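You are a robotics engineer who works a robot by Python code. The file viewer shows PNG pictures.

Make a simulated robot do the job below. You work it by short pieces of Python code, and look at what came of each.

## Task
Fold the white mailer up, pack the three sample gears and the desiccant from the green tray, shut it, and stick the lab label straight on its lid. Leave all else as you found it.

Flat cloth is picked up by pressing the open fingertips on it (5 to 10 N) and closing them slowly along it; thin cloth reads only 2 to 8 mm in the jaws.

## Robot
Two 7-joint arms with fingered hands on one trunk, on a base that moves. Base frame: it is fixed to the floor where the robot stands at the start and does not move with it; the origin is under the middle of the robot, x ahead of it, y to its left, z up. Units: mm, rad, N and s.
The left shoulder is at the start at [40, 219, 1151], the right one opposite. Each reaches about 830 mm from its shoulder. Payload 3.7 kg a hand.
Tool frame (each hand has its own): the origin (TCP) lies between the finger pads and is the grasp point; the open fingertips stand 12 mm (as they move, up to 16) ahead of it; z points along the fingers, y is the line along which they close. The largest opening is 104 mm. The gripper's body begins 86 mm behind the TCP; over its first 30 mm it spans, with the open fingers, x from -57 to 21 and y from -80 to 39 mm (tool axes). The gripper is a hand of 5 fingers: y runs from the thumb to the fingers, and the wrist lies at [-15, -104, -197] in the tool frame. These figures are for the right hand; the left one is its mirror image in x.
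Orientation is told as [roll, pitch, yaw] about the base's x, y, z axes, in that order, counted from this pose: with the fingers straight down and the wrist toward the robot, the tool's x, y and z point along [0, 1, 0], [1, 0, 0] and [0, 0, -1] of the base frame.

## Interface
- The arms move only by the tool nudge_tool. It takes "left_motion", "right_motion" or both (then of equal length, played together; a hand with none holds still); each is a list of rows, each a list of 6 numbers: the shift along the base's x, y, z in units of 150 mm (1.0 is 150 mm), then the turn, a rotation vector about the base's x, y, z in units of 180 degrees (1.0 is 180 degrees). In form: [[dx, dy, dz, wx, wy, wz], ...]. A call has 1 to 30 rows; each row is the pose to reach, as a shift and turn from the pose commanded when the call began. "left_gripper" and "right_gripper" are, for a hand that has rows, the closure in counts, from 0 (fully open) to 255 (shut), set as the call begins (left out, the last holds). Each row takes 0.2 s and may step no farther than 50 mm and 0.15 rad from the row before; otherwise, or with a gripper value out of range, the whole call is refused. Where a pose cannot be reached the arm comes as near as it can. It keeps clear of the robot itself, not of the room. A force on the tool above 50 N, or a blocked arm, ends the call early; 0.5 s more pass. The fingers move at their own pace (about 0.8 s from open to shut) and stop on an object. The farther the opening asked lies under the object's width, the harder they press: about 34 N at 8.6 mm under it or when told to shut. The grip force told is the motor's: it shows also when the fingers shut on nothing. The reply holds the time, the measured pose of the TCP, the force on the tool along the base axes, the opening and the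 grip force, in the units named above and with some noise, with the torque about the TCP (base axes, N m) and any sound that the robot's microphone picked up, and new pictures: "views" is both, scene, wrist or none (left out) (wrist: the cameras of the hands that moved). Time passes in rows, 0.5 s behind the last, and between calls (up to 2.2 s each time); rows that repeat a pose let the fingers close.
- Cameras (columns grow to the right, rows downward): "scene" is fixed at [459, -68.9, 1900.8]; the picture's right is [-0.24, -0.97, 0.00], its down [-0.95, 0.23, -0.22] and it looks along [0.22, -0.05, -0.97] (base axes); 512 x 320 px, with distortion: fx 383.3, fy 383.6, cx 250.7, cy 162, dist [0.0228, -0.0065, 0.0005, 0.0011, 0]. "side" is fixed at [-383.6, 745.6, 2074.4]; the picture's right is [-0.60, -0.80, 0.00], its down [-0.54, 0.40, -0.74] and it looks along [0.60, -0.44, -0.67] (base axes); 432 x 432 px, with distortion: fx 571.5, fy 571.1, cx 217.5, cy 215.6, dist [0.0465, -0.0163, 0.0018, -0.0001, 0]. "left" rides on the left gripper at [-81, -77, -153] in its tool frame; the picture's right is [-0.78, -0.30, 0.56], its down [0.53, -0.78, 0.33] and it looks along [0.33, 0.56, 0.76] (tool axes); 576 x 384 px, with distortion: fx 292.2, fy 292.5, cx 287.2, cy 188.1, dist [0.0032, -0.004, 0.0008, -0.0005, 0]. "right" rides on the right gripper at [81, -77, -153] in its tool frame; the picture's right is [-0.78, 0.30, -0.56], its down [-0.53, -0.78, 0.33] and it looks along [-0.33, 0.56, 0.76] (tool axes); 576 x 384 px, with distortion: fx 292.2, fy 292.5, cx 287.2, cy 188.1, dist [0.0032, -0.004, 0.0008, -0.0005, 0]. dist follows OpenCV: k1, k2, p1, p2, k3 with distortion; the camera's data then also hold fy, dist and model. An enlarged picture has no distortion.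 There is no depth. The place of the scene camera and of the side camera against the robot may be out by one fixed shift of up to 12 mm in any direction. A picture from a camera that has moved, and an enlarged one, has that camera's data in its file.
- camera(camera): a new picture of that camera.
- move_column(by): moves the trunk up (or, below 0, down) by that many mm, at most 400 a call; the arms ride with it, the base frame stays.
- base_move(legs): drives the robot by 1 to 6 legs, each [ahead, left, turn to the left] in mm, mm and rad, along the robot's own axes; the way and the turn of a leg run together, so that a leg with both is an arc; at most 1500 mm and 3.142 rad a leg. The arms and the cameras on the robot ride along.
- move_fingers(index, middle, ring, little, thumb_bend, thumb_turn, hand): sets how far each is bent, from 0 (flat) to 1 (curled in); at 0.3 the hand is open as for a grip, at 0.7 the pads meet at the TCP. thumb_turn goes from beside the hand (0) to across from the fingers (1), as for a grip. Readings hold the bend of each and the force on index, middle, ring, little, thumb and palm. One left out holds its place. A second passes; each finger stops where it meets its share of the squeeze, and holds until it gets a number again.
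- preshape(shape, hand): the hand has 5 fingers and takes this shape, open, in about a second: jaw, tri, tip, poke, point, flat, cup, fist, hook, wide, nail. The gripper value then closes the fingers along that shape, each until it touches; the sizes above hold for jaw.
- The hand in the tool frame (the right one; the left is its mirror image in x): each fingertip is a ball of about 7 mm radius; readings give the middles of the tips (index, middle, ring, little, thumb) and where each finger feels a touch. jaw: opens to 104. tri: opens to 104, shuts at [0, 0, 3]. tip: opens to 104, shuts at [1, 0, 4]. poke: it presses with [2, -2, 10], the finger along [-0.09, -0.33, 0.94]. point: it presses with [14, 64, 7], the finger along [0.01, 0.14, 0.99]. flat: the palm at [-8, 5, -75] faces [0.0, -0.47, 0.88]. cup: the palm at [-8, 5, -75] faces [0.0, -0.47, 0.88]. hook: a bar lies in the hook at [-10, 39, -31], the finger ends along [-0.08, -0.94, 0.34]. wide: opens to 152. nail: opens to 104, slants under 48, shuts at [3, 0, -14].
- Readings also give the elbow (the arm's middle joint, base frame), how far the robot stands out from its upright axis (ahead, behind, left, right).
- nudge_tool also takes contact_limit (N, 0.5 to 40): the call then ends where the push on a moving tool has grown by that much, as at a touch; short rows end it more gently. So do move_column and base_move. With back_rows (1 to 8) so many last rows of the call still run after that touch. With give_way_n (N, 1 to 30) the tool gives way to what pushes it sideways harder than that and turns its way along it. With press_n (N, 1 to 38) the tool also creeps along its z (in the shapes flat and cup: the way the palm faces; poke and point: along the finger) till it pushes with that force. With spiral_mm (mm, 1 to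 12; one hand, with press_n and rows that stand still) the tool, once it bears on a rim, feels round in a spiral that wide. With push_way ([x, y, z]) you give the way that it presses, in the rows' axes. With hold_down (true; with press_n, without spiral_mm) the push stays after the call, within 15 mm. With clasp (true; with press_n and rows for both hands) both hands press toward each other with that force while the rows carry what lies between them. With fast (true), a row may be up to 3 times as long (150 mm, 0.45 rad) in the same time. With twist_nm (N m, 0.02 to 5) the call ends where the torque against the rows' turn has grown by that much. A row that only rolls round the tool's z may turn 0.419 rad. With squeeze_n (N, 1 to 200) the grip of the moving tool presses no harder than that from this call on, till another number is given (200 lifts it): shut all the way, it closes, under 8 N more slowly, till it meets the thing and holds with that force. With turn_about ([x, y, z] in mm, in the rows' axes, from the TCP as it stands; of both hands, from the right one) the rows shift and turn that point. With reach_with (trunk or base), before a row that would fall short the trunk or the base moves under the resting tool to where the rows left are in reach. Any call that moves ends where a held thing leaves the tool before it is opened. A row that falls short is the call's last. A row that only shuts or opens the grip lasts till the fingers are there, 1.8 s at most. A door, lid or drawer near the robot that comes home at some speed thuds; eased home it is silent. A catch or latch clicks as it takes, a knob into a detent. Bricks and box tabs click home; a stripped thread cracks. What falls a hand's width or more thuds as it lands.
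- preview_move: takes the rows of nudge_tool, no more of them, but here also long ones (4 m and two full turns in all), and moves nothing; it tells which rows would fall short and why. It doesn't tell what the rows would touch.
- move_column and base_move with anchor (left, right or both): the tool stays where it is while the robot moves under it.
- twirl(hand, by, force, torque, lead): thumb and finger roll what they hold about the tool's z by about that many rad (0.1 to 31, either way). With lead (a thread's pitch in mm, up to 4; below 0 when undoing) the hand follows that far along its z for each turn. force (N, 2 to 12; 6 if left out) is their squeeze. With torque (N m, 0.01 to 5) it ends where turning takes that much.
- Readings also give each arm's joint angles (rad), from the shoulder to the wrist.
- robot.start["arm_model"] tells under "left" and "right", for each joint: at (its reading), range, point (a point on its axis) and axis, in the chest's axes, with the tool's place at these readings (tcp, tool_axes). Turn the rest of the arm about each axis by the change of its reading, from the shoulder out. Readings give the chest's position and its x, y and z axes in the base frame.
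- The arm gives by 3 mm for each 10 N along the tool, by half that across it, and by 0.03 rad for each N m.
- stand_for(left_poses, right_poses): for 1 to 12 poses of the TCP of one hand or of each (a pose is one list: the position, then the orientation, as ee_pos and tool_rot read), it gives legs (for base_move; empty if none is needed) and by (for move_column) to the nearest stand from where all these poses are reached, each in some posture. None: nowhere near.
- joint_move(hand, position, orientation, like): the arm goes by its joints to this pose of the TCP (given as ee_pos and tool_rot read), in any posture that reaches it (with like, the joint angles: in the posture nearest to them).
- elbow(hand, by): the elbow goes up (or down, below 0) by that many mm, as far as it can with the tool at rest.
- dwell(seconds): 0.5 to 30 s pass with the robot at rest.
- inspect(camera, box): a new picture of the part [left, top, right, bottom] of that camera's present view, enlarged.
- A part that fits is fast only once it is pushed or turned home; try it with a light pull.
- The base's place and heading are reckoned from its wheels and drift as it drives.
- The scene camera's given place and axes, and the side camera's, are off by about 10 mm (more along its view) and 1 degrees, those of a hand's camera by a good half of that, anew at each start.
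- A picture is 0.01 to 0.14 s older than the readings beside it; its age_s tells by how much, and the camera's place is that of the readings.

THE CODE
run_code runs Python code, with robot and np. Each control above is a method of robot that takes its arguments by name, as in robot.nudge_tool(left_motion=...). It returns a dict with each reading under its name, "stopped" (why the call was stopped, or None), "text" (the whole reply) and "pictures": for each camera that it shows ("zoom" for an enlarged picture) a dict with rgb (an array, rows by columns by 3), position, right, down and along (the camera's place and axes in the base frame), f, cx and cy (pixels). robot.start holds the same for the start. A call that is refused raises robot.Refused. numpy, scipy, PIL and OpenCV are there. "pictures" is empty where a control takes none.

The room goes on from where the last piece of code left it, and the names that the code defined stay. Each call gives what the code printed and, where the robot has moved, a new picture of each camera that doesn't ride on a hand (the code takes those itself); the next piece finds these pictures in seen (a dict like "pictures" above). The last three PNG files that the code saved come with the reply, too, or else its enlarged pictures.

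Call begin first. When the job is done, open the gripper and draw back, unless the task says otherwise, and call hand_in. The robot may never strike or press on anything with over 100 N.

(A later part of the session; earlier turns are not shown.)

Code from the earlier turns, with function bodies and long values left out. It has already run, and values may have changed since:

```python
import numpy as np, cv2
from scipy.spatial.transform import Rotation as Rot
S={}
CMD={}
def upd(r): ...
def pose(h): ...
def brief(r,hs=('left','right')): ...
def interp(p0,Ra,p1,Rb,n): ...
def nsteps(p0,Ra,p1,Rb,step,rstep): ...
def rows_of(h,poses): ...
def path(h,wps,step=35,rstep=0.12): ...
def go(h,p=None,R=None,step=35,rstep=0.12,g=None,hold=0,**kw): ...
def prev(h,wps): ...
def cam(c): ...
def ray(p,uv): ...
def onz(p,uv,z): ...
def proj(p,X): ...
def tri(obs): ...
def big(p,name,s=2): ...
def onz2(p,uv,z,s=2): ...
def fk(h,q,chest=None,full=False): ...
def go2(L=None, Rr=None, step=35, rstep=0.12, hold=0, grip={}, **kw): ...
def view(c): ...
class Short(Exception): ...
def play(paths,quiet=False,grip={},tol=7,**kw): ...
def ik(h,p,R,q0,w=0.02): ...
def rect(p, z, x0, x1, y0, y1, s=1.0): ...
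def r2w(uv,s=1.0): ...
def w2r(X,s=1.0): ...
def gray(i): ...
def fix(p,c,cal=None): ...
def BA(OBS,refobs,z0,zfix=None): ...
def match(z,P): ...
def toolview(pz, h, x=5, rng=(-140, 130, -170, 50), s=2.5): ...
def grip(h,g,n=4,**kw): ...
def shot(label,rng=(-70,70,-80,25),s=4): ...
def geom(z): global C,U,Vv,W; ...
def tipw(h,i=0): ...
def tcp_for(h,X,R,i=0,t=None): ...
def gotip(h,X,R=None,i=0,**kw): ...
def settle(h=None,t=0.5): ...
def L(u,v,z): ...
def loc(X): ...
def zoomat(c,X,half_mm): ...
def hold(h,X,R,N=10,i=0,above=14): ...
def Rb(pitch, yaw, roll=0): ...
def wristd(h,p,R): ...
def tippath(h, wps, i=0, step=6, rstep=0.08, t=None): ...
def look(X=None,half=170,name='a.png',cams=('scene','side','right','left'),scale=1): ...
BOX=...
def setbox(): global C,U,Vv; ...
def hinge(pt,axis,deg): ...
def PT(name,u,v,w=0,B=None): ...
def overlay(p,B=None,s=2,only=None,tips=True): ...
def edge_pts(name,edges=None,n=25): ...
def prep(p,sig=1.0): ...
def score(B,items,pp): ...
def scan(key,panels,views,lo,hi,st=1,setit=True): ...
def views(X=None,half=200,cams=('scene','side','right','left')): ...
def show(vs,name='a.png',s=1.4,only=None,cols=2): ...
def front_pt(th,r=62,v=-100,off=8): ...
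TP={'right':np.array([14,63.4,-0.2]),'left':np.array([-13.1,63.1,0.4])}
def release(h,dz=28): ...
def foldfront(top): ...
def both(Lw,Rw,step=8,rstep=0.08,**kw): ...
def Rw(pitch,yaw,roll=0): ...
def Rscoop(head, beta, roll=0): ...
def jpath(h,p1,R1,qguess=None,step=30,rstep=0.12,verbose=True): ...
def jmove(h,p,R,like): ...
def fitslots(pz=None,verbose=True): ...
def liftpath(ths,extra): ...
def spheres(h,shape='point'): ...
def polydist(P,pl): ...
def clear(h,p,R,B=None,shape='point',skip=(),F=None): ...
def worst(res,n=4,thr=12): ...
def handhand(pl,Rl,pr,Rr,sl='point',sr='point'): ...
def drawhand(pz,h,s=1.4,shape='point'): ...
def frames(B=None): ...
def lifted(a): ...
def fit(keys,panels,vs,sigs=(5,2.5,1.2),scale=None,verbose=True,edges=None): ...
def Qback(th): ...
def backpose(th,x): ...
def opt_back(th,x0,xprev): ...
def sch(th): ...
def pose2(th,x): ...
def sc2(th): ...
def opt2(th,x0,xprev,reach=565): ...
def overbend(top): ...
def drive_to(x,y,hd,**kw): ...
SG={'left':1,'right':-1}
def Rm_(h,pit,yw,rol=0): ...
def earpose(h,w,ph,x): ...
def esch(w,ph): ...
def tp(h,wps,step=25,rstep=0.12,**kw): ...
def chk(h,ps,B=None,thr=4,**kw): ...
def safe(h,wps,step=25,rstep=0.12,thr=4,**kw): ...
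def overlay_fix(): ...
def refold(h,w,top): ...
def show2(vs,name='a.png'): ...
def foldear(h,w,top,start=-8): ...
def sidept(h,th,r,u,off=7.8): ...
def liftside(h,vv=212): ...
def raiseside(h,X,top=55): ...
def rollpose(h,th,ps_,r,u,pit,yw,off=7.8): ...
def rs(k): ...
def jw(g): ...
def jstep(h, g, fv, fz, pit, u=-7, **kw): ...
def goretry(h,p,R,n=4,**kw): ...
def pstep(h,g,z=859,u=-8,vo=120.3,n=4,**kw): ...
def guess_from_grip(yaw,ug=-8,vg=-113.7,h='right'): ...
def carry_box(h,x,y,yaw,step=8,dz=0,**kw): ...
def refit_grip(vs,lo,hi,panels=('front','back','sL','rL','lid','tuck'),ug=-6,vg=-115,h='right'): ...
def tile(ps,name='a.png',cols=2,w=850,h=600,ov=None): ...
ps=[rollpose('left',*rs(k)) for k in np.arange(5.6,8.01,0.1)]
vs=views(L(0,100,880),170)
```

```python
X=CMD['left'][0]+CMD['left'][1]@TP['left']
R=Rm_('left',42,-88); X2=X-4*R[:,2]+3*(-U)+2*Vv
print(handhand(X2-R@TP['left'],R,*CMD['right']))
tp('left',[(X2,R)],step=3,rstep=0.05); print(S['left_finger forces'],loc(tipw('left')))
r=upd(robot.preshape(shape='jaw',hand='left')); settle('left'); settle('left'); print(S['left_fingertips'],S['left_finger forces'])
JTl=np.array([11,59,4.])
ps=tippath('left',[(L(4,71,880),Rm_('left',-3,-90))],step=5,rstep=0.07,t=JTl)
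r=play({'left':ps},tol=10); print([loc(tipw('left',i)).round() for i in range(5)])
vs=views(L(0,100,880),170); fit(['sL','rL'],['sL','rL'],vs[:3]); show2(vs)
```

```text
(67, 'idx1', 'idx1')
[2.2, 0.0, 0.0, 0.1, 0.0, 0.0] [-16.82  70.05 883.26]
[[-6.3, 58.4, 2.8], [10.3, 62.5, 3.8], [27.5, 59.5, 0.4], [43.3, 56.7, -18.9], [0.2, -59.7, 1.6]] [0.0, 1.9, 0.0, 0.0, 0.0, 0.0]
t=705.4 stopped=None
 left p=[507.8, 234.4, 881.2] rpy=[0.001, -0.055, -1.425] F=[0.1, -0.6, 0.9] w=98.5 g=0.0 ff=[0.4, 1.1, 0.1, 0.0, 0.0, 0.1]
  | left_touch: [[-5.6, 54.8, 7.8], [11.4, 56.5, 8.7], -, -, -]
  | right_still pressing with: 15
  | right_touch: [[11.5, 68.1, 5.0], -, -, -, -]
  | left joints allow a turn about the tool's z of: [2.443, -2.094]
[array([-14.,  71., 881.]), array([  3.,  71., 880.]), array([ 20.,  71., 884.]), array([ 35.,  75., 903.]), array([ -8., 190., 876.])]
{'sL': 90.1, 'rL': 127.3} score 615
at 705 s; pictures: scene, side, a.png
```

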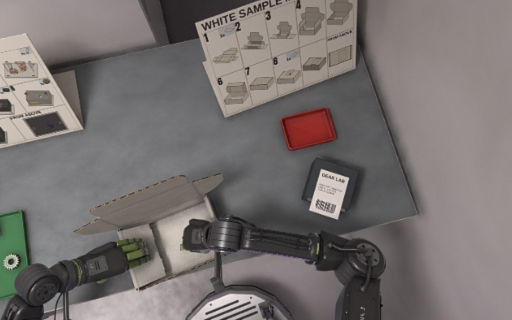

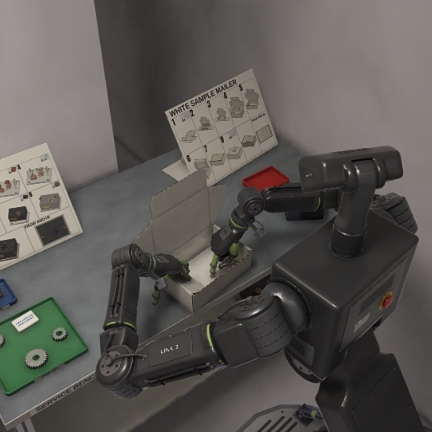

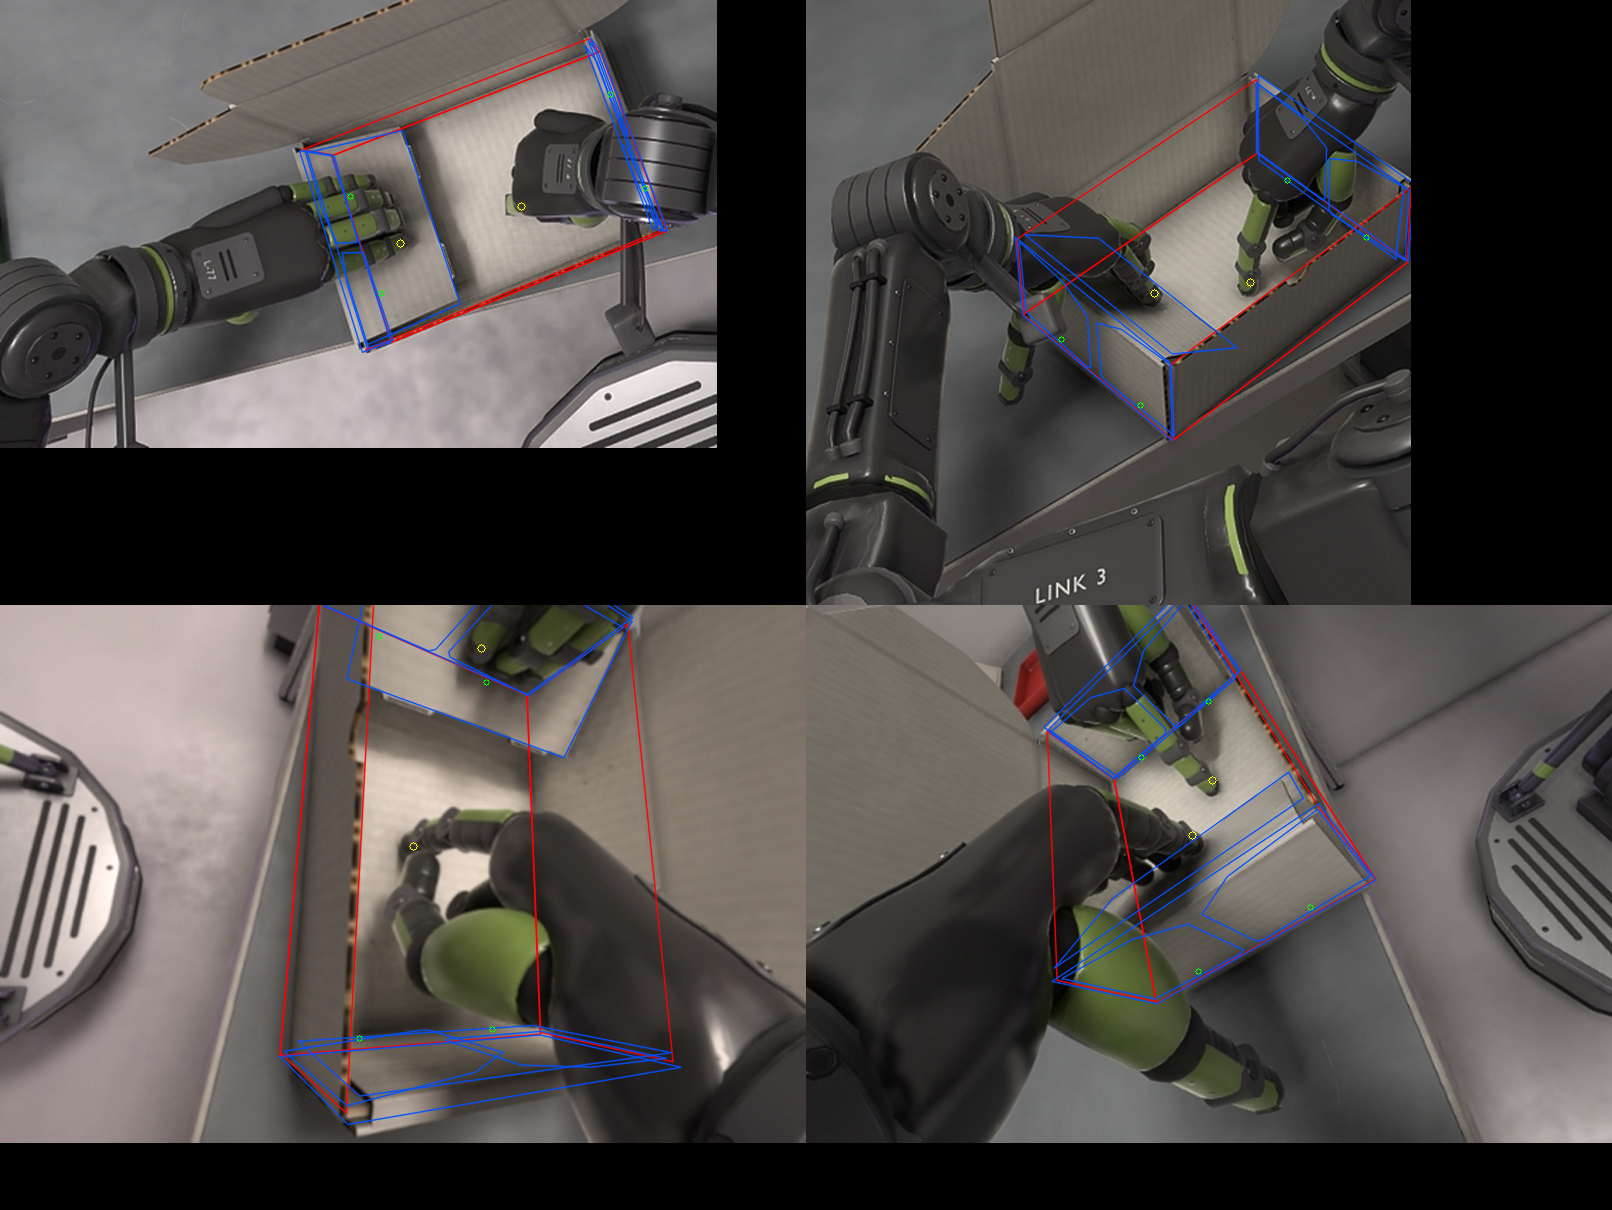

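```python
h='left'
def rep(h): print('w',S[h+'_width'],'gf',S[h+'_grip_force'],'F',S[h+'_ft_force'],'ff',S[h+'_finger forces'],'idx',loc(tipw(h,0)).round(1),'th',loc(tipw(h,4)).round(1),'tcp',loc(pose(h)[0]).round(1))
def jmv(h,g,v,z,pit=-3,u=-8,n=3,**kw):
    ps=interp(*CMD[h],L(u,SG[h]*v,z),Rm_(h,pit,-90),n)
    try:
        r=play({h:ps+[ps[-1]]},grip={h:g},quiet=True,tol=12,**kw)
        if 'heard' in r: print('HEARD',r['heard'])
    except Short as e: print('short',e)
    rep(h)
jmv(h,145,116,881,squeeze_n=25)
for i in range(3):
    fv=abs(loc(tipw(h,0))[1]); tv=abs(loc(pose(h)[0])[1]); want=max(101,tv-(fv-66))
    if tv-want<1.5 and S[h+'_width']<56: break
    jmv(h,150,want,881)
vs=views(L(0,100,880),170); fit(['sL','rL'],['sL','rL'],vs[:3]); show2(vs)
```

```text
w 68.4 gf 4.6 F [0.3, -1.1, 0.3] ff [1.6, 0.0, 0.0, 0.0, 0.1, 0.0] idx [-14.3  67.7 879.5] th [ -8.  145.  876.2] tcp [ -8.3 115.9 880.8]
w 43.8 gf 0.0 F [0.8, -4.1, 2.1] ff [2.7, 1.2, 0.0, 0.0, 0.1, 0.0] idx [-14.9  87.  878.4] th [ -8.7 144.5 876.9] tcp [ -9.1 115.4 881.5]
w 43.6 gf 0.1 F [1.3, 0.0, 0.2] ff [0.2, 0.9, 0.0, 0.0, 0.0, 0.1] idx [-14.3  74.7 878.9] th [ -8.3 132.2 877.4] tcp [ -8.6 103.1 882. ]
w 43.4 gf 0.0 F [-0.2, -0.5, 1.1] ff [0.2, 1.1, 0.0, 0.0, 0.0, 0.0] idx [-14.7  74.5 878.7] th [ -8.6 132.  877.3] tcp [ -8.9 102.9 881.9]
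{'sL': 90.6, 'rL': 131.8} score 459
at 714 s; pictures: scene, side, a.png
```

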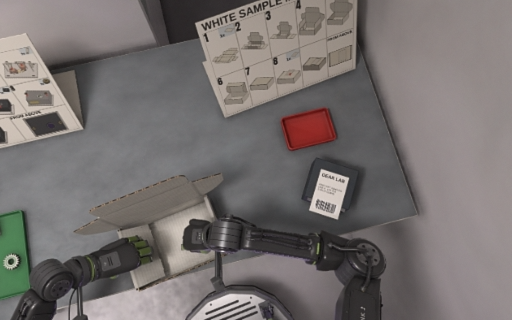

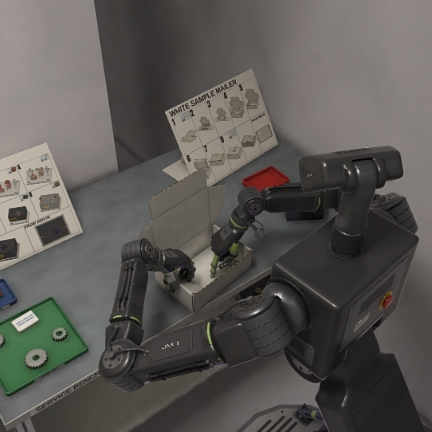

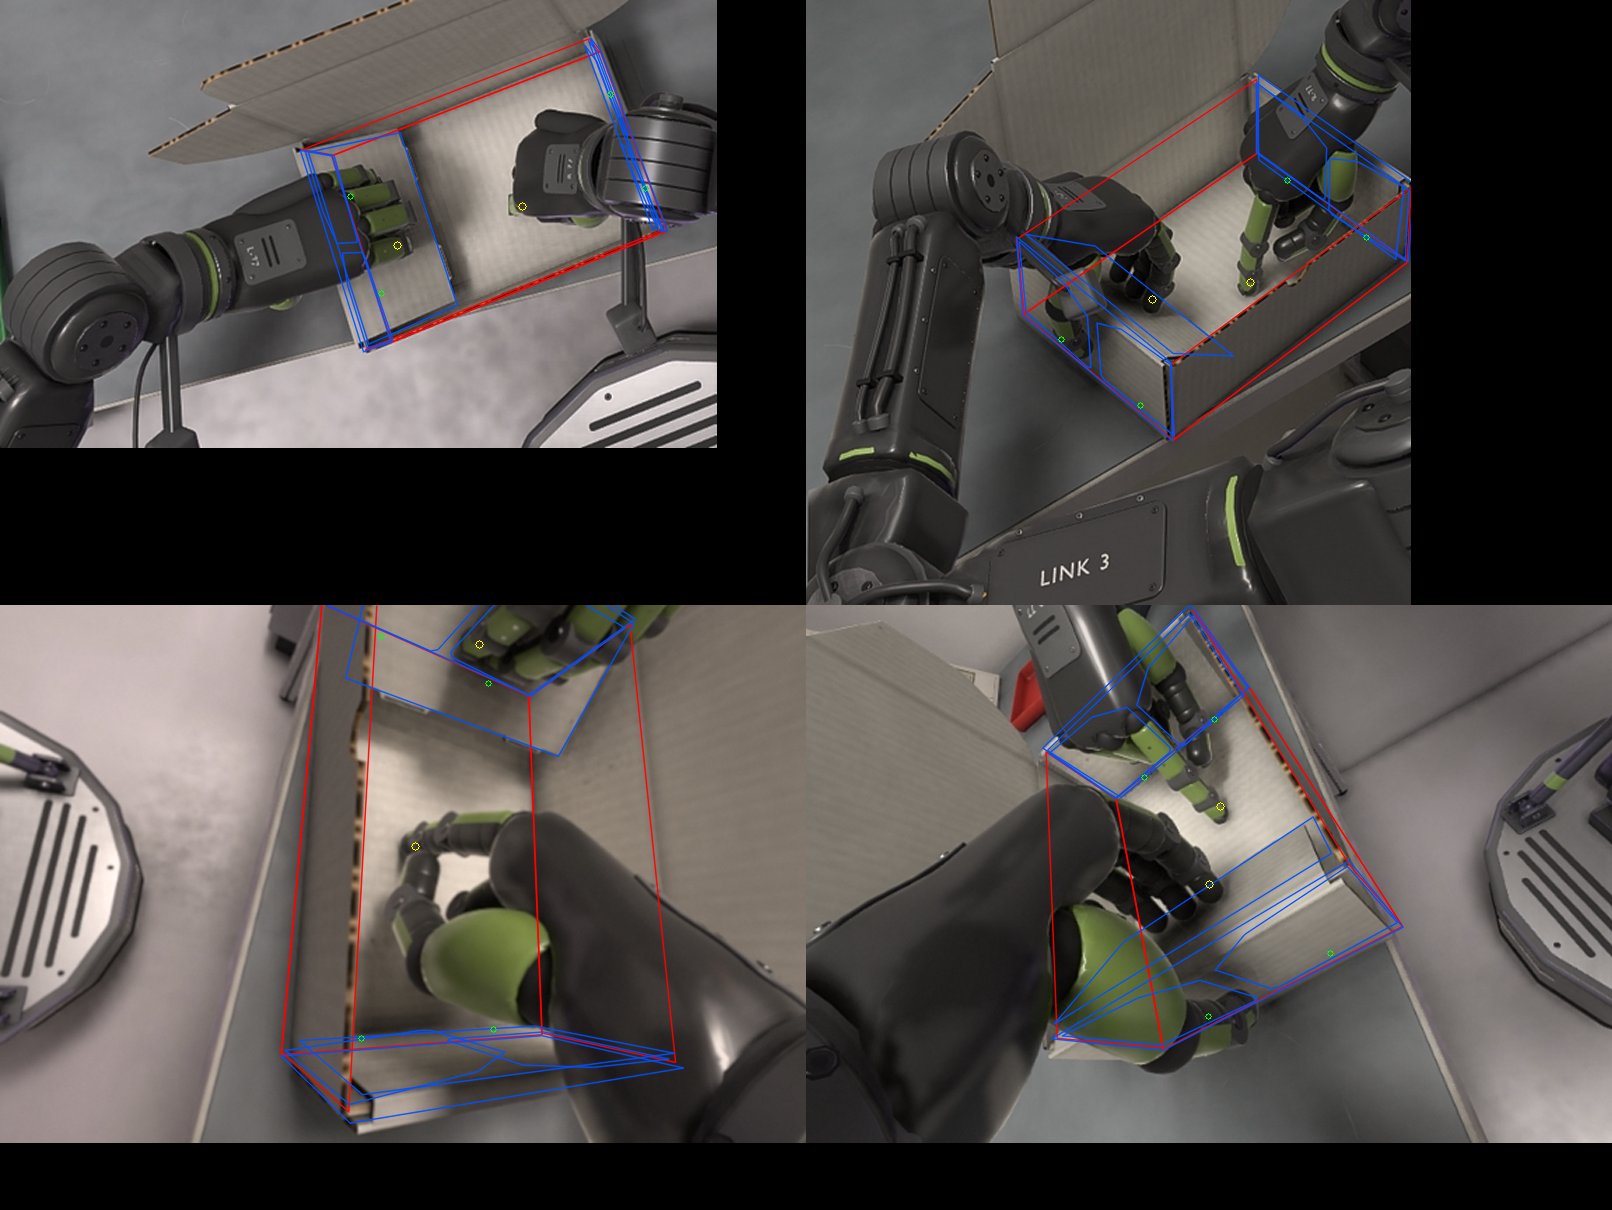

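```python
r=goretry(h,L(-8,101.5,859),Rm_(h,0,-90),step=3,quiet=True); rep(h)
jmv(h,175,105,852,pit=0)
jmv(h,188,107,844,pit=0)
jmv(h,205,111,842,pit=0,n=4)
BOX['rL']=165
vs=views(L(0,100,880),140); show2(vs)
```

```text
w 42.1 gf 0.0 F [1.3, -1.5, 1.8] ff [0.8, 1.2, 0.0, 0.0, 0.0, 0.0] idx [-14.2  74.7 855.7] th [ -9.2 133.5 856.9] tcp [ -9.5 104.2 860.1]
w 32.8 gf 0.0 F [1.0, -1.2, 1.7] ff [2.4, 0.0, 0.1, 0.0, 0.1, 0.0] idx [-13.9  84.5 847.8] th [ -9.2 127.1 849.8] tcp [ -8.4 107.3 852. ]
w 25.8 gf 1.7 F [1.1, -3.2, 4.6] ff [4.4, 0.5, 1.1, 0.0, 0.6, 0.0] idx [-14.9  85.7 843.5] th [ -8.5 125.3 845.2] tcp [ -8.7 107.3 847.6]
w 23.8 gf 13.7 F [1.4, -7.1, 6.0] ff [10.6, 4.5, 2.5, 0.2, 8.9, 0.0] idx [-15.4  86.8 842.1] th [ -9.3 123.  844.2] tcp [ -9.2 108.5 846. ]
at 720 s; pictures: scene, side, a.png
```

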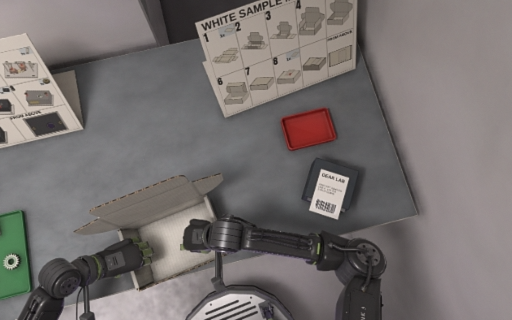

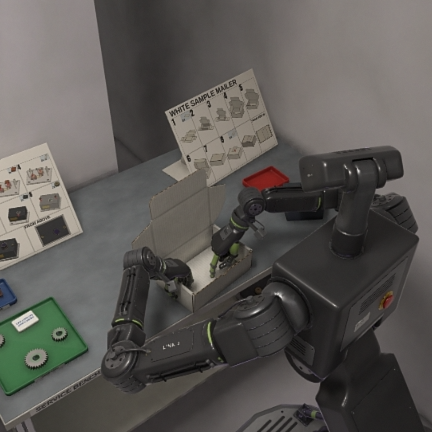

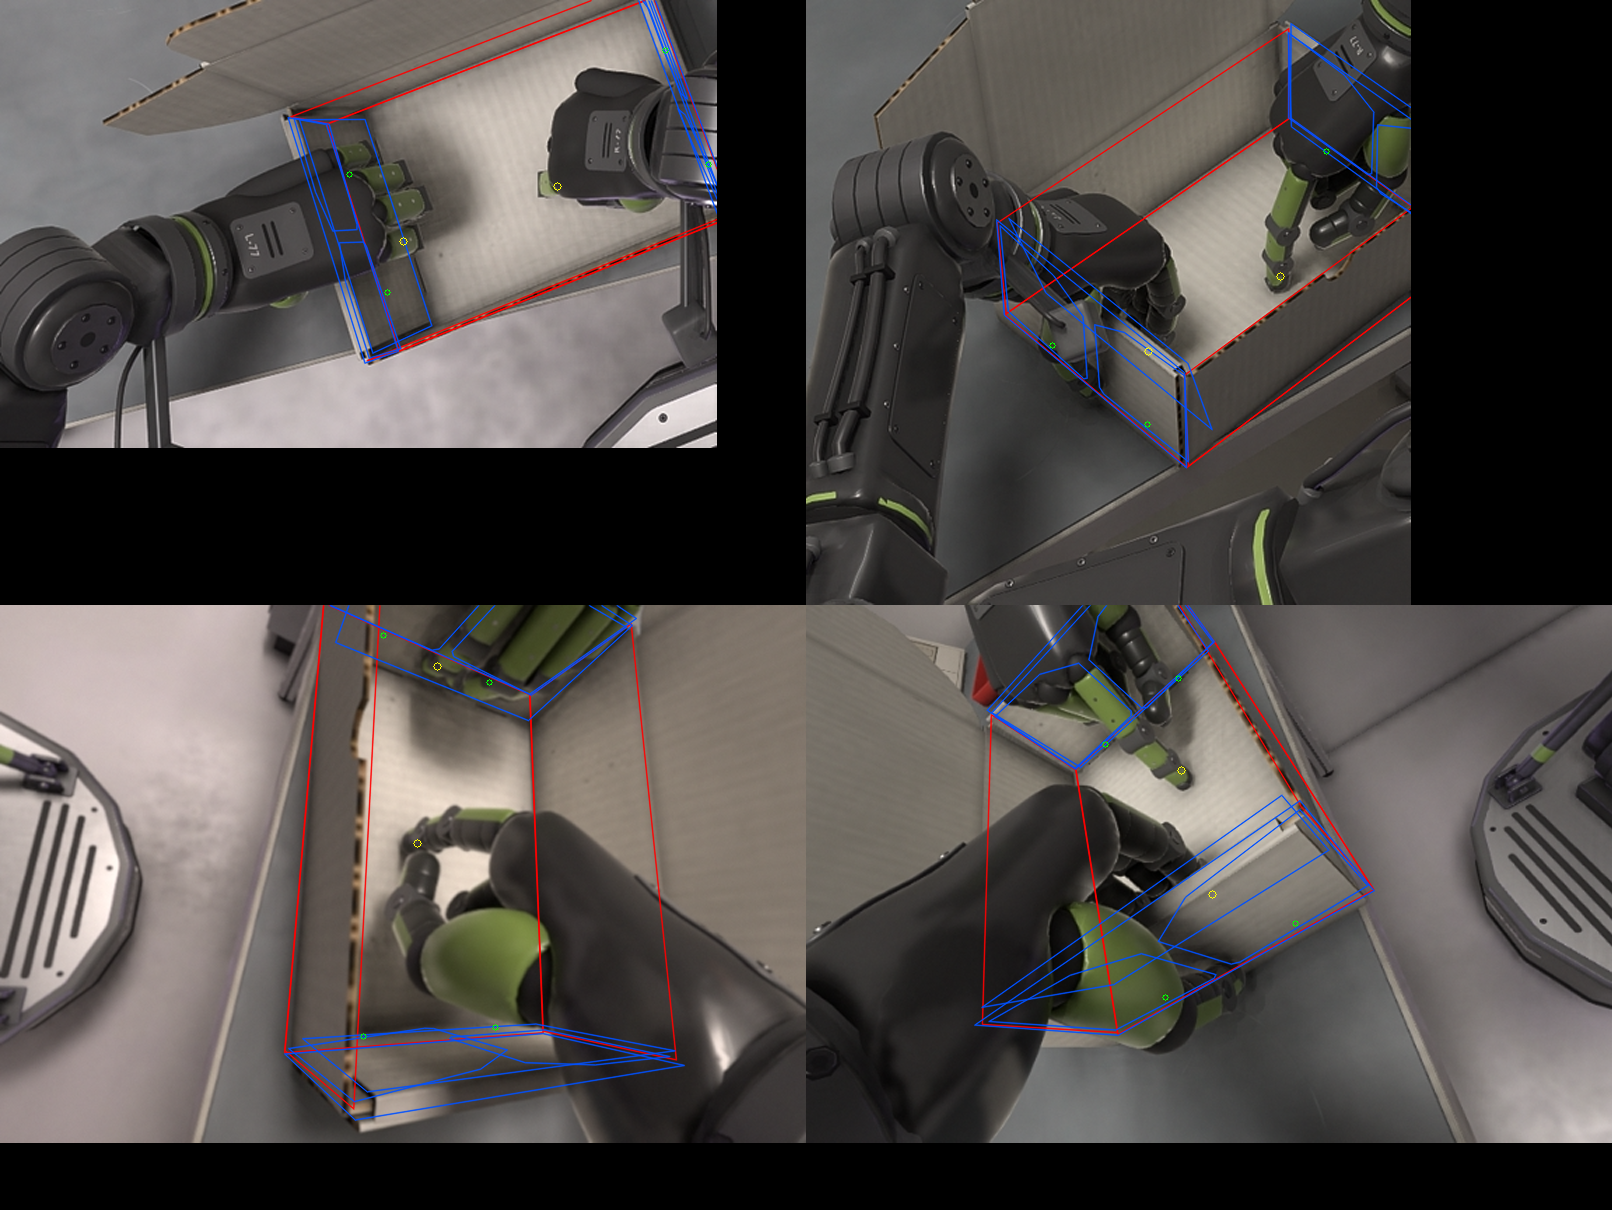

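```python
jmv(h,222,110.5,846,pit=0,n=5,squeeze_n=200)
if S[h+'_width']>14:
    jmv(h,230,111,846,pit=0,n=5)
vs=views(L(0,100,880),140); show2(vs)
```

```text
HEARD click, click
w 13.5 gf 6.7 F [-0.4, 2.2, 0.1] ff [3.0, 0.0, 0.0, 0.0, 5.0, 0.0] idx [-13.6 103.  840.8] th [ -8.4 123.2 843.9] tcp [ -8.3 114.1 845.4]
at 722 s; pictures: scene, side, a.png
```

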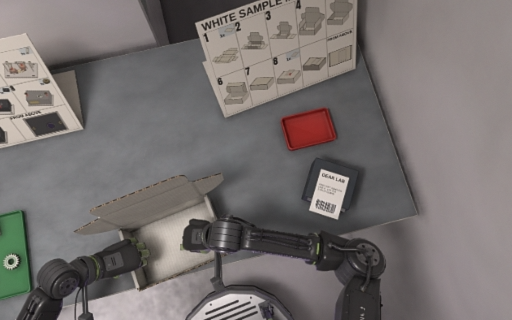

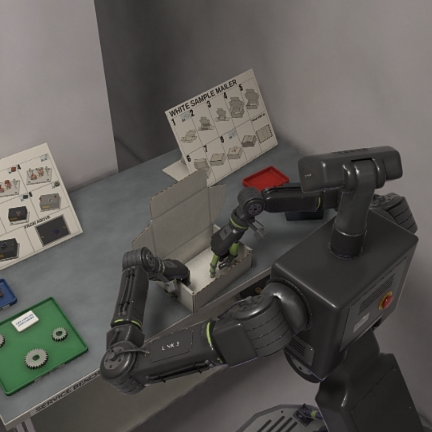

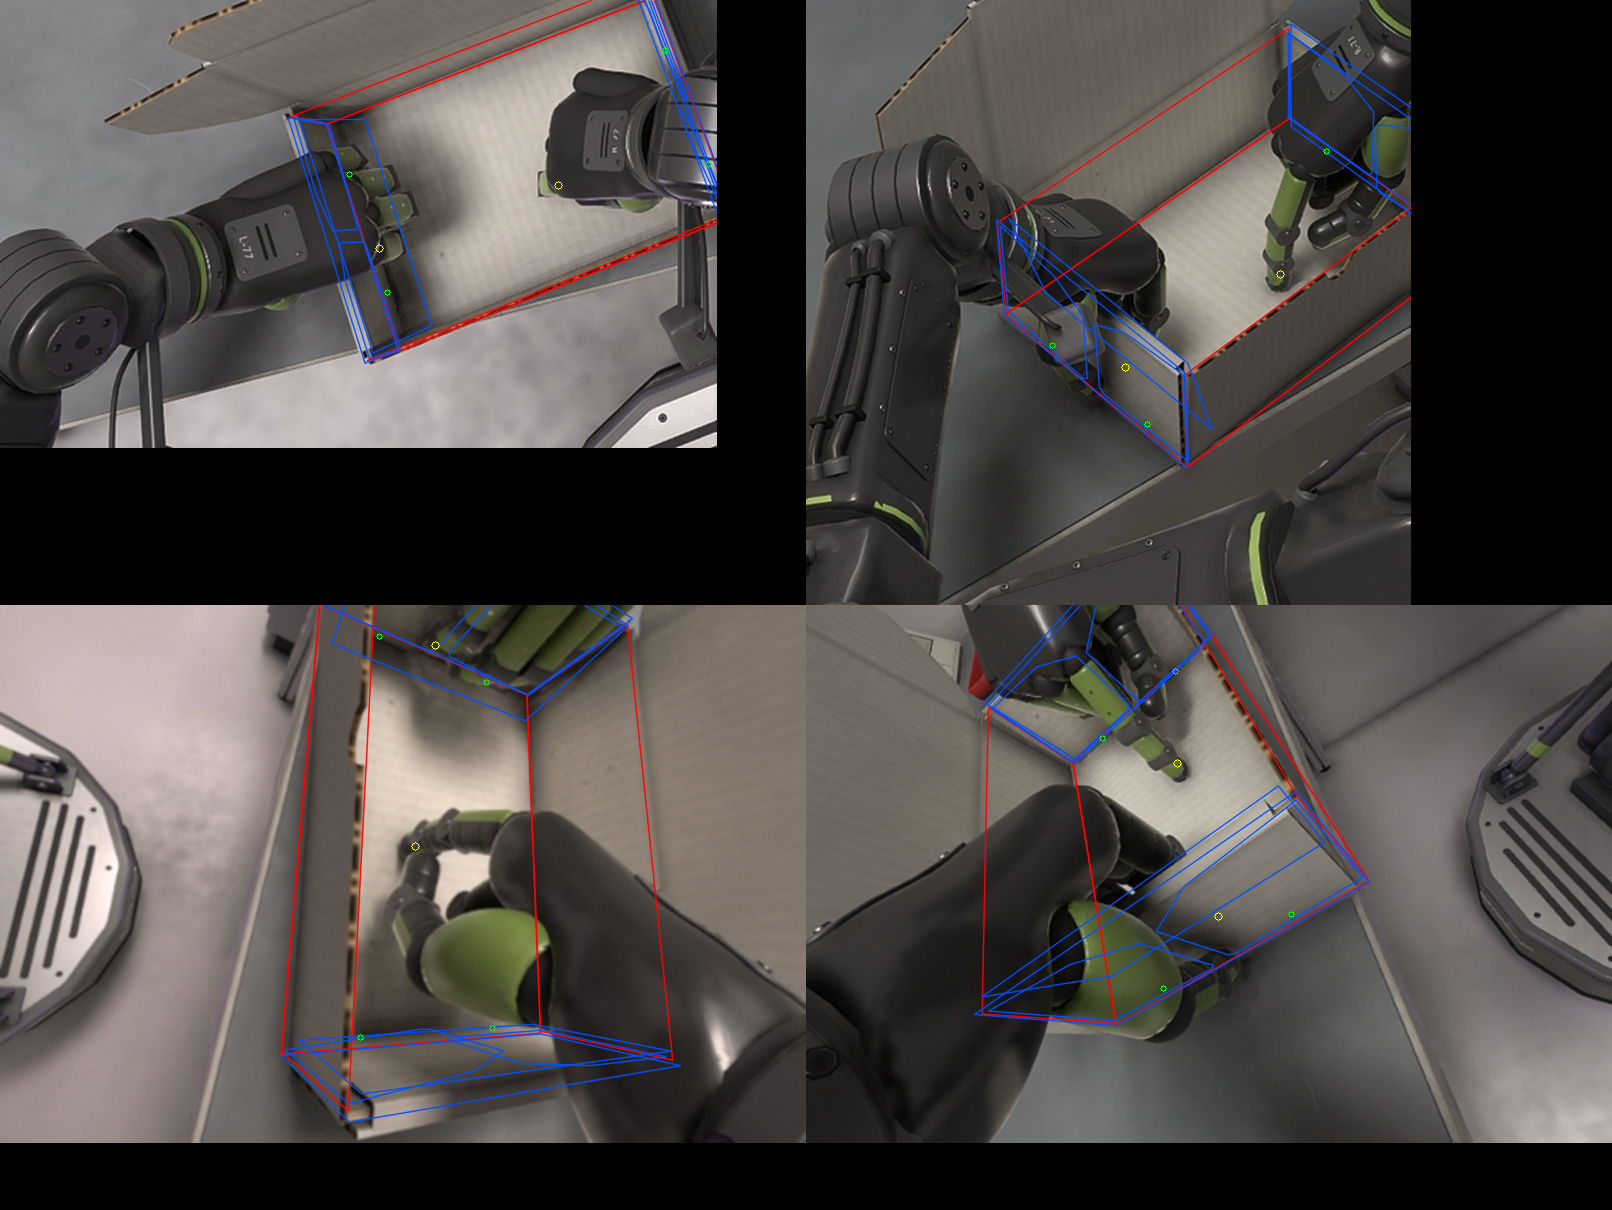

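```python
BOX.update(sL=90,rL=180); setbox()
r=grip('left',160,n=5); brief(r,['left'])
go('left',L(-25,120,940),Rm_('left',0,-82),step=12,quiet=True)
go('left',L(-60,215,990),Rm_('left',0,-75),step=30,quiet=True)
a=zoomat('scene',L(0,110,860),90); b=robot.inspect(camera='right',box=[215,0,415,133])['pictures']['zoom']; c=zoomat('side',L(0,20,870),150); d=cam('left')
tile([a,b,c,d])
```

```text
t=724.0 stopped=None
 left p=[510.1, 218.0, 845.5] rpy=[-0.002, -0.002, -1.423] F=[0.4, 0.4, 1.1] w=39.7 g=0.0 ff=[0.0, 0.0, 0.0, 0.0, 0.0, 0.0]
  | left_mean force: [0.03, 0.31, 0.13]
  | right_mean force: [-0.53, -2.54, 15.48]
  | right_still pressing with: 15
  | right_touch: [[11.2, 68.0, 4.8], -, -, -, -]
  | left joints allow a turn about the tool's z of: [2.618, -2.094]
at 728 s; pictures: scene, side, a.png
```

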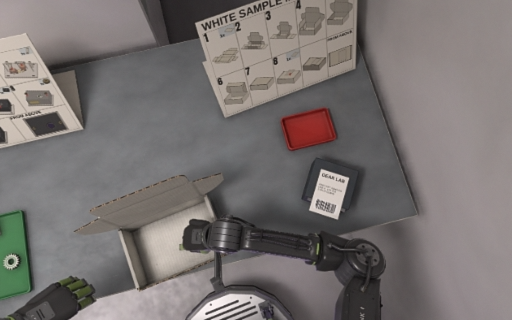

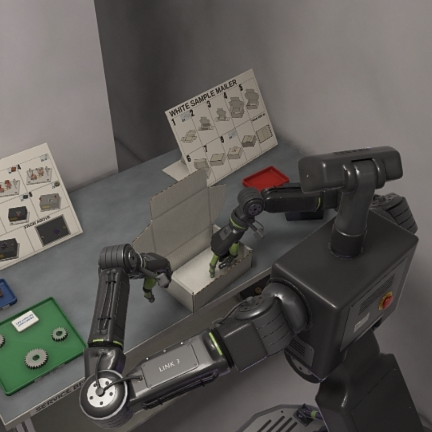

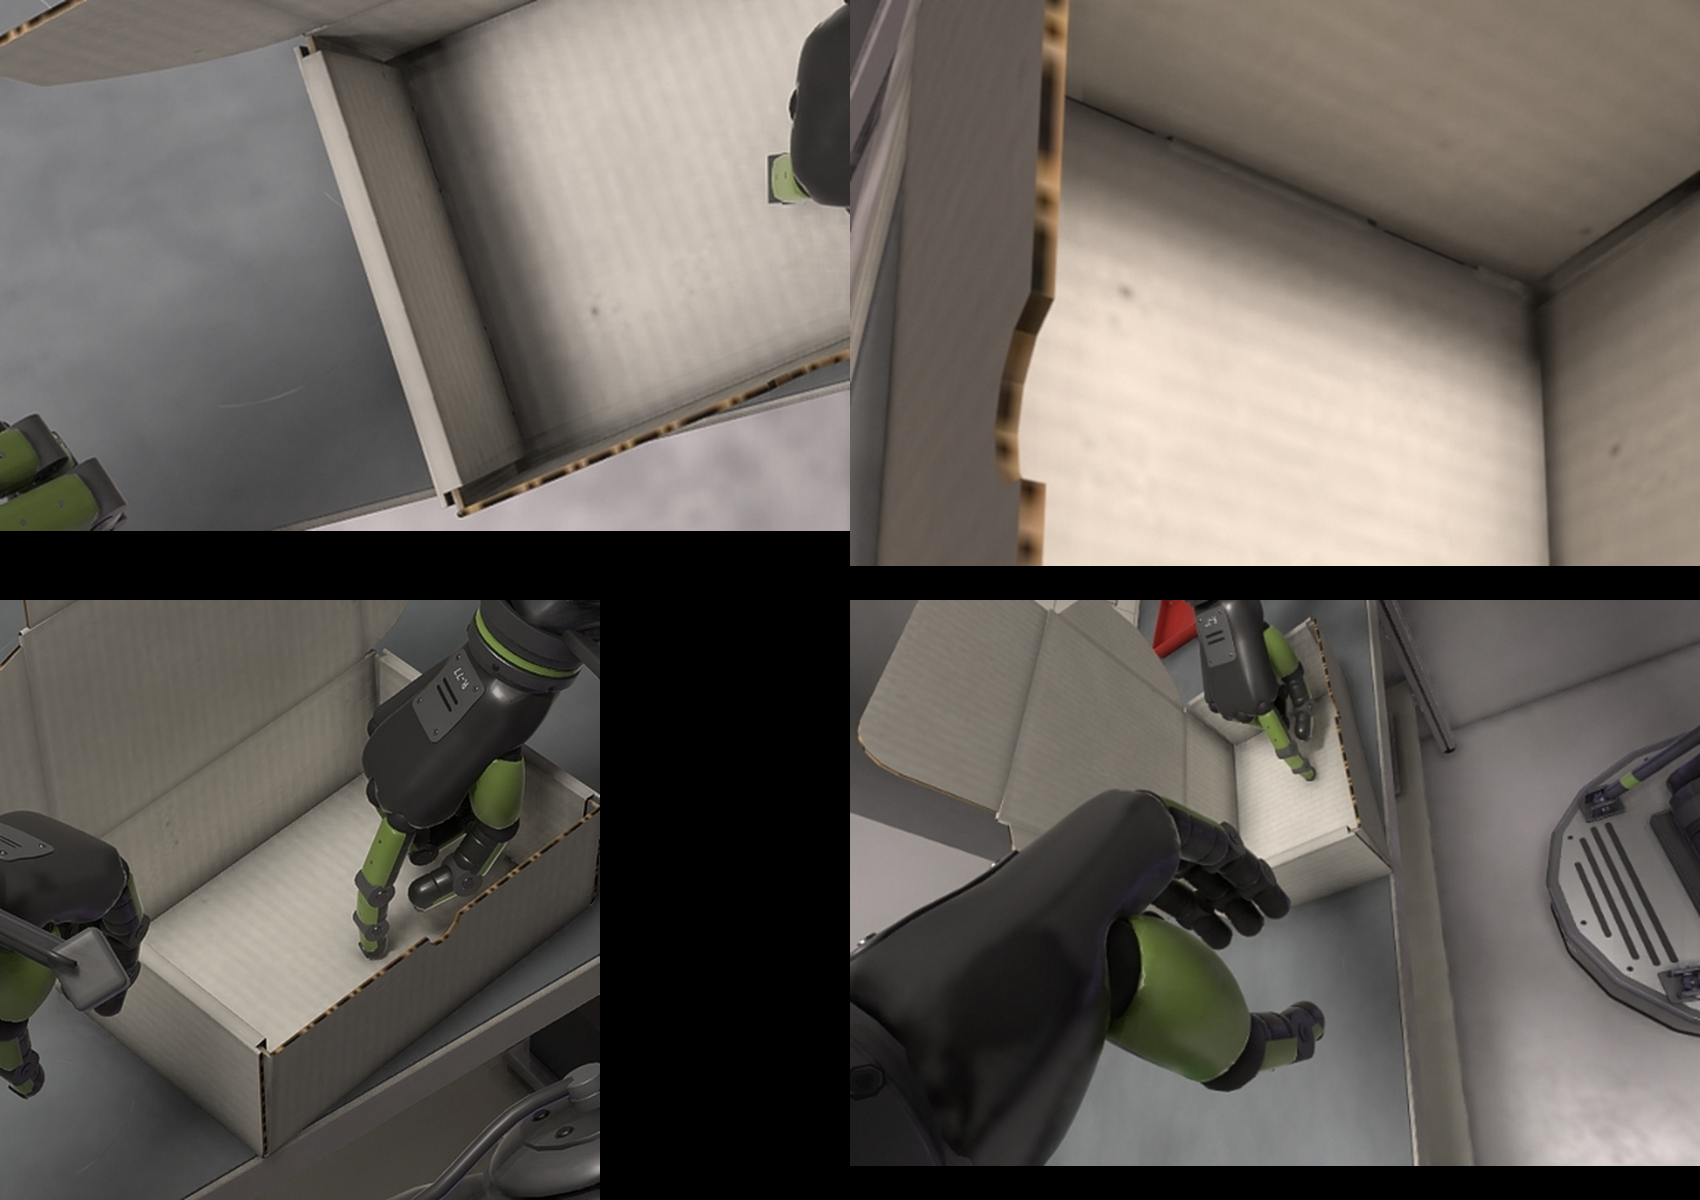

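```python
release('right',dz=30)
safe('right',[(L(-30,-30,940),Rm_('right',5,-75)),(L(-110,-75,940),Rm_('right',0,-60)),(L(-112,-75,865),Rm_('right',-10,-52))])
r=upd(robot.preshape(shape='point',hand='left'))
safe('left',[(L(-112,85,950),Rm_('left',0,-62)),(L(-112,75,865),Rm_('left',-10,-52))])
settle('left'); print(tipw('left'),tipw('right'),S['left_elbow'],S['right_elbow'])
for h in ('left','right'):
    p=L(-85,SG[h]*75,865)-CMD[h][1]@TP[h]
    print(h,sorted([(round(v,1),k) for k,v in clear(h,p,CMD[h][1]).items()])[:4])
```

```text
path check right clear
 path check left clear
[409.86 167.63 865.08] [431.93  16.14 864.93] [122.4, 566.9, 1058.8] [245.4, -438.4, 1062.2]
left [(np.float64(0.4), (np.str_('idx3'), 'front')), (np.float64(3.8), (np.str_('idx2'), 'front')), (np.float64(9.8), (np.str_('idx1'), 'front')), (np.float64(10.0), (np.str_('mid1'), 'sL'))]
right [(np.float64(-0.2), (np.str_('idx3'), 'front')), (np.float64(3.3), (np.str_('idx2'), 'front')), (np.float64(9.2), (np.str_('idx1'), 'front')), (np.float64(9.9), (np.str_('mid1'), 'sR'))]
at 737 s; pictures: scene, side
```

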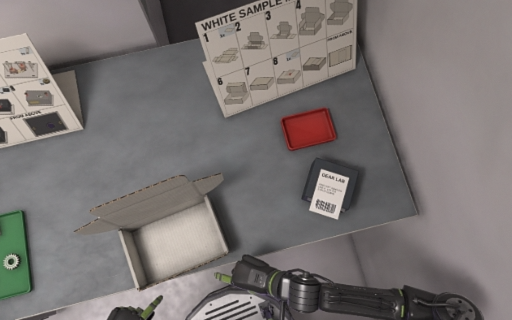

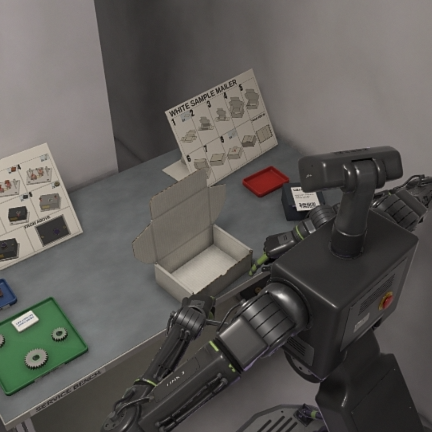

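```python
Rz=Rot.from_rotvec([0,0,np.radians(-8.4)]).as_matrix()
tg={h:(np.array([469.0,108+SG[h]*75,865]),Rz@CMD[h][1]) for h in ('left','right')}
paths={}
for h in tg:
    p1=tg[h][0]-tg[h][1]@TP[h]; paths[h]=interp(*CMD[h],p1,tg[h][1],14); print(wristd(h,p1,tg[h][1]))
r=play(paths); print(tipw('left'),tipw('right'))
paths={h:interp(*CMD[h],CMD[h][0]+[-30,SG[h]*20,0],CMD[h][1],3) for h in tg}; play(paths,quiet=True)
BOX.update(x=555,y=105,yaw=0); setbox()
vs=views(L(0,0,900),230)
fit(['x','y','yaw'],['front','back','lid','tuck','wL'],vs[:2]); fit(['lid','tuck','wL','wR'],['lid','tuck','wL','wR'],vs[:2]); show(vs,'a.png')
```

```text
321.667928532221
265.99170387160035
t=740.0 stopped=None
 left p=[442.4, 239.9, 853.9] rpy=[-0.006, -0.17, -0.905] F=[-0.7, -0.3, -0.4] w=95.9 g=0.0 ff=[0.0, 0.0, 0.0, 0.1, 0.0, 0.0]
 right p=[441.4, -22.8, 853.5] rpy=[-0.005, -0.172, 0.91] F=[0.4, 0.8, 0.3] w=96.1 g=0.0 ff=[0.0, 0.0, 0.1, 0.0, 0.0, 0.0]
  | left joints allow a turn about the tool's z of: [3.491, -1.745]
  | right joints allow a turn about the tool's z of: [1.745, -4.712]
[467.91 184.11 864.73] [467.62  34.39 864.37]
{'x': 555.5, 'y': 110.5, 'yaw': 1.8} score 1041
{'lid': -5.9, 'tuck': 1.2, 'wL': -1.2, 'wR': -4.9} score 841
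at 742 s; pictures: scene, side, a.png
```

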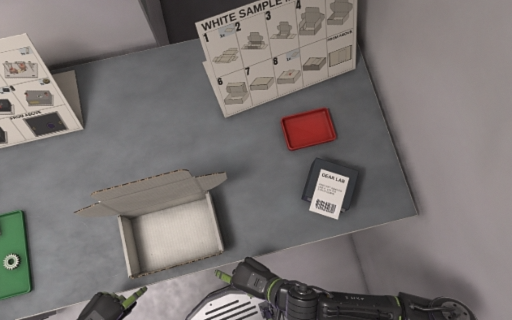

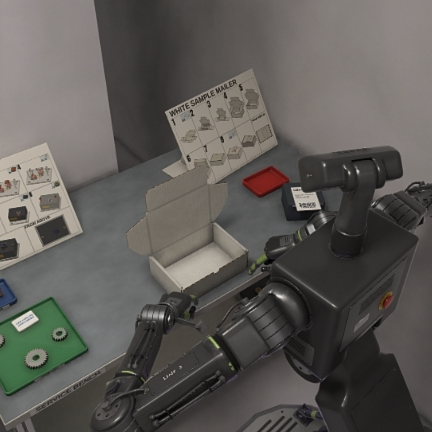

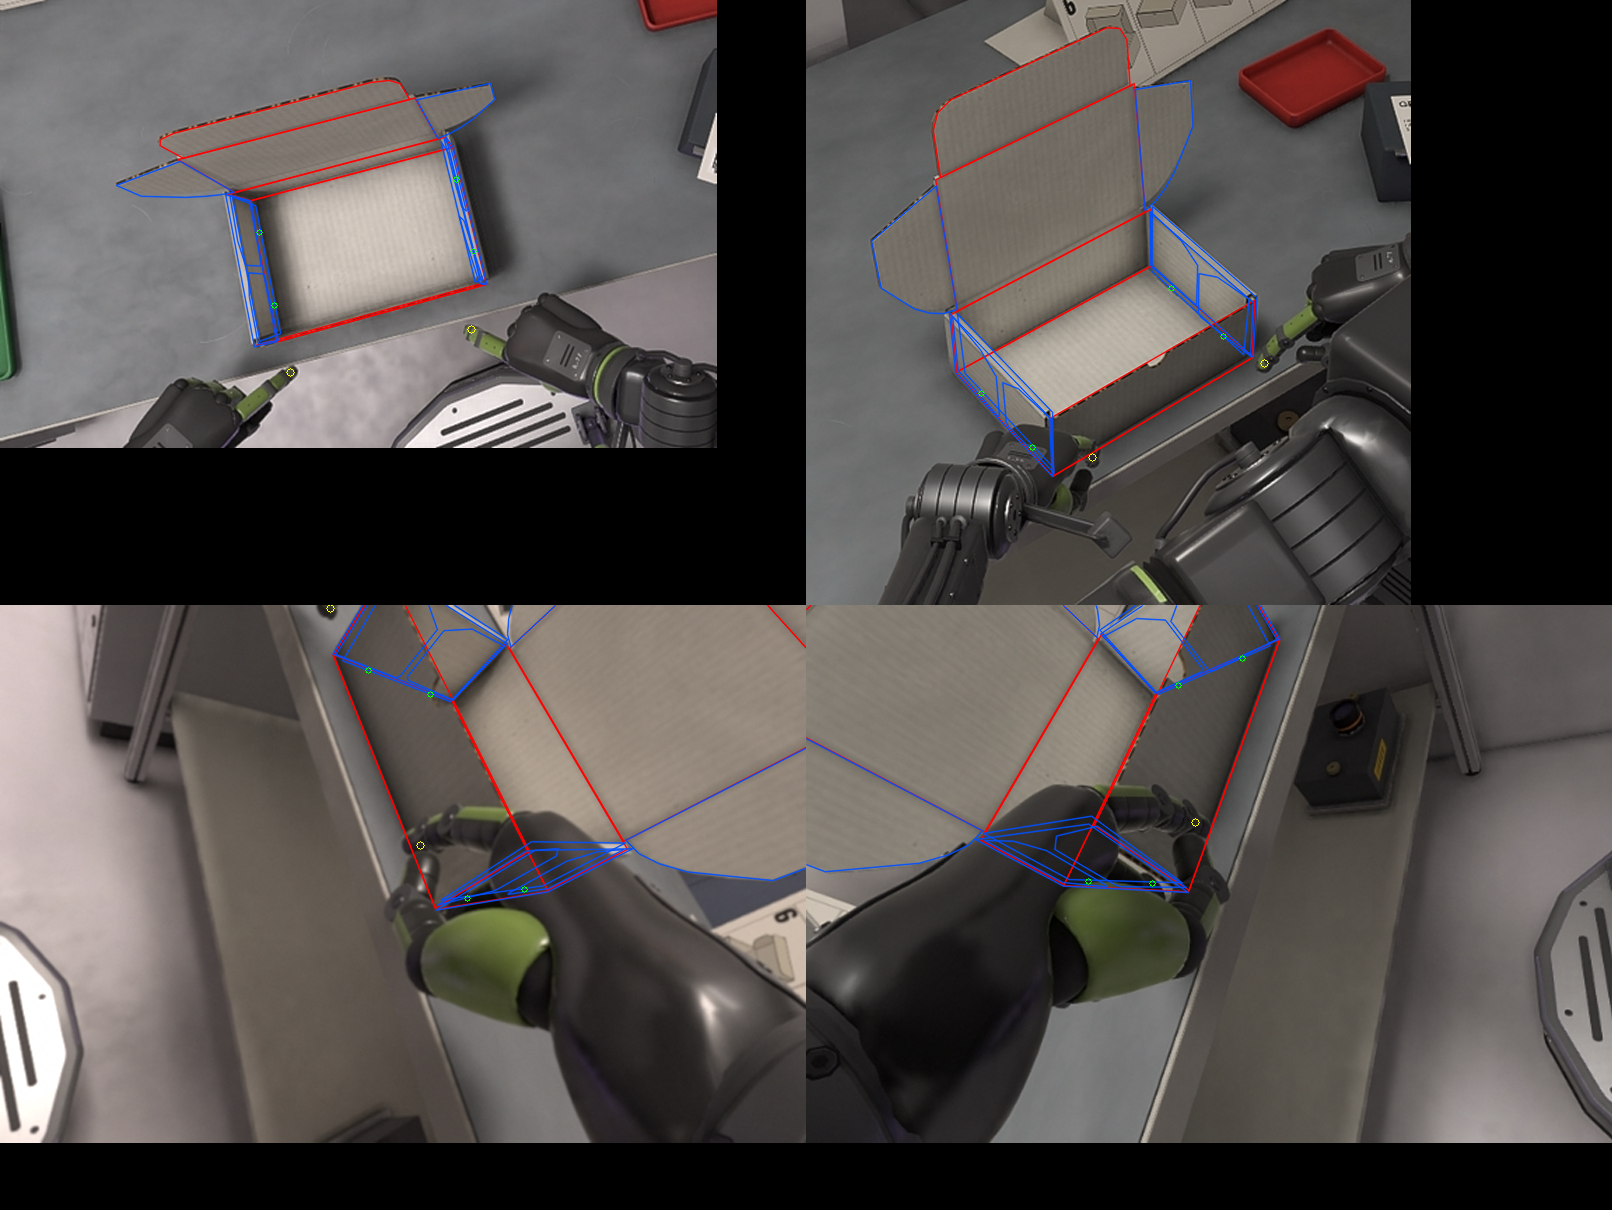

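```python
a=zoomat('side',[600,620,825],170); b=zoomat('scene',[580,560,825],140)
tile([a,b],w=900,h=900)
```

```text
at 742 s; pictures: a.png
```

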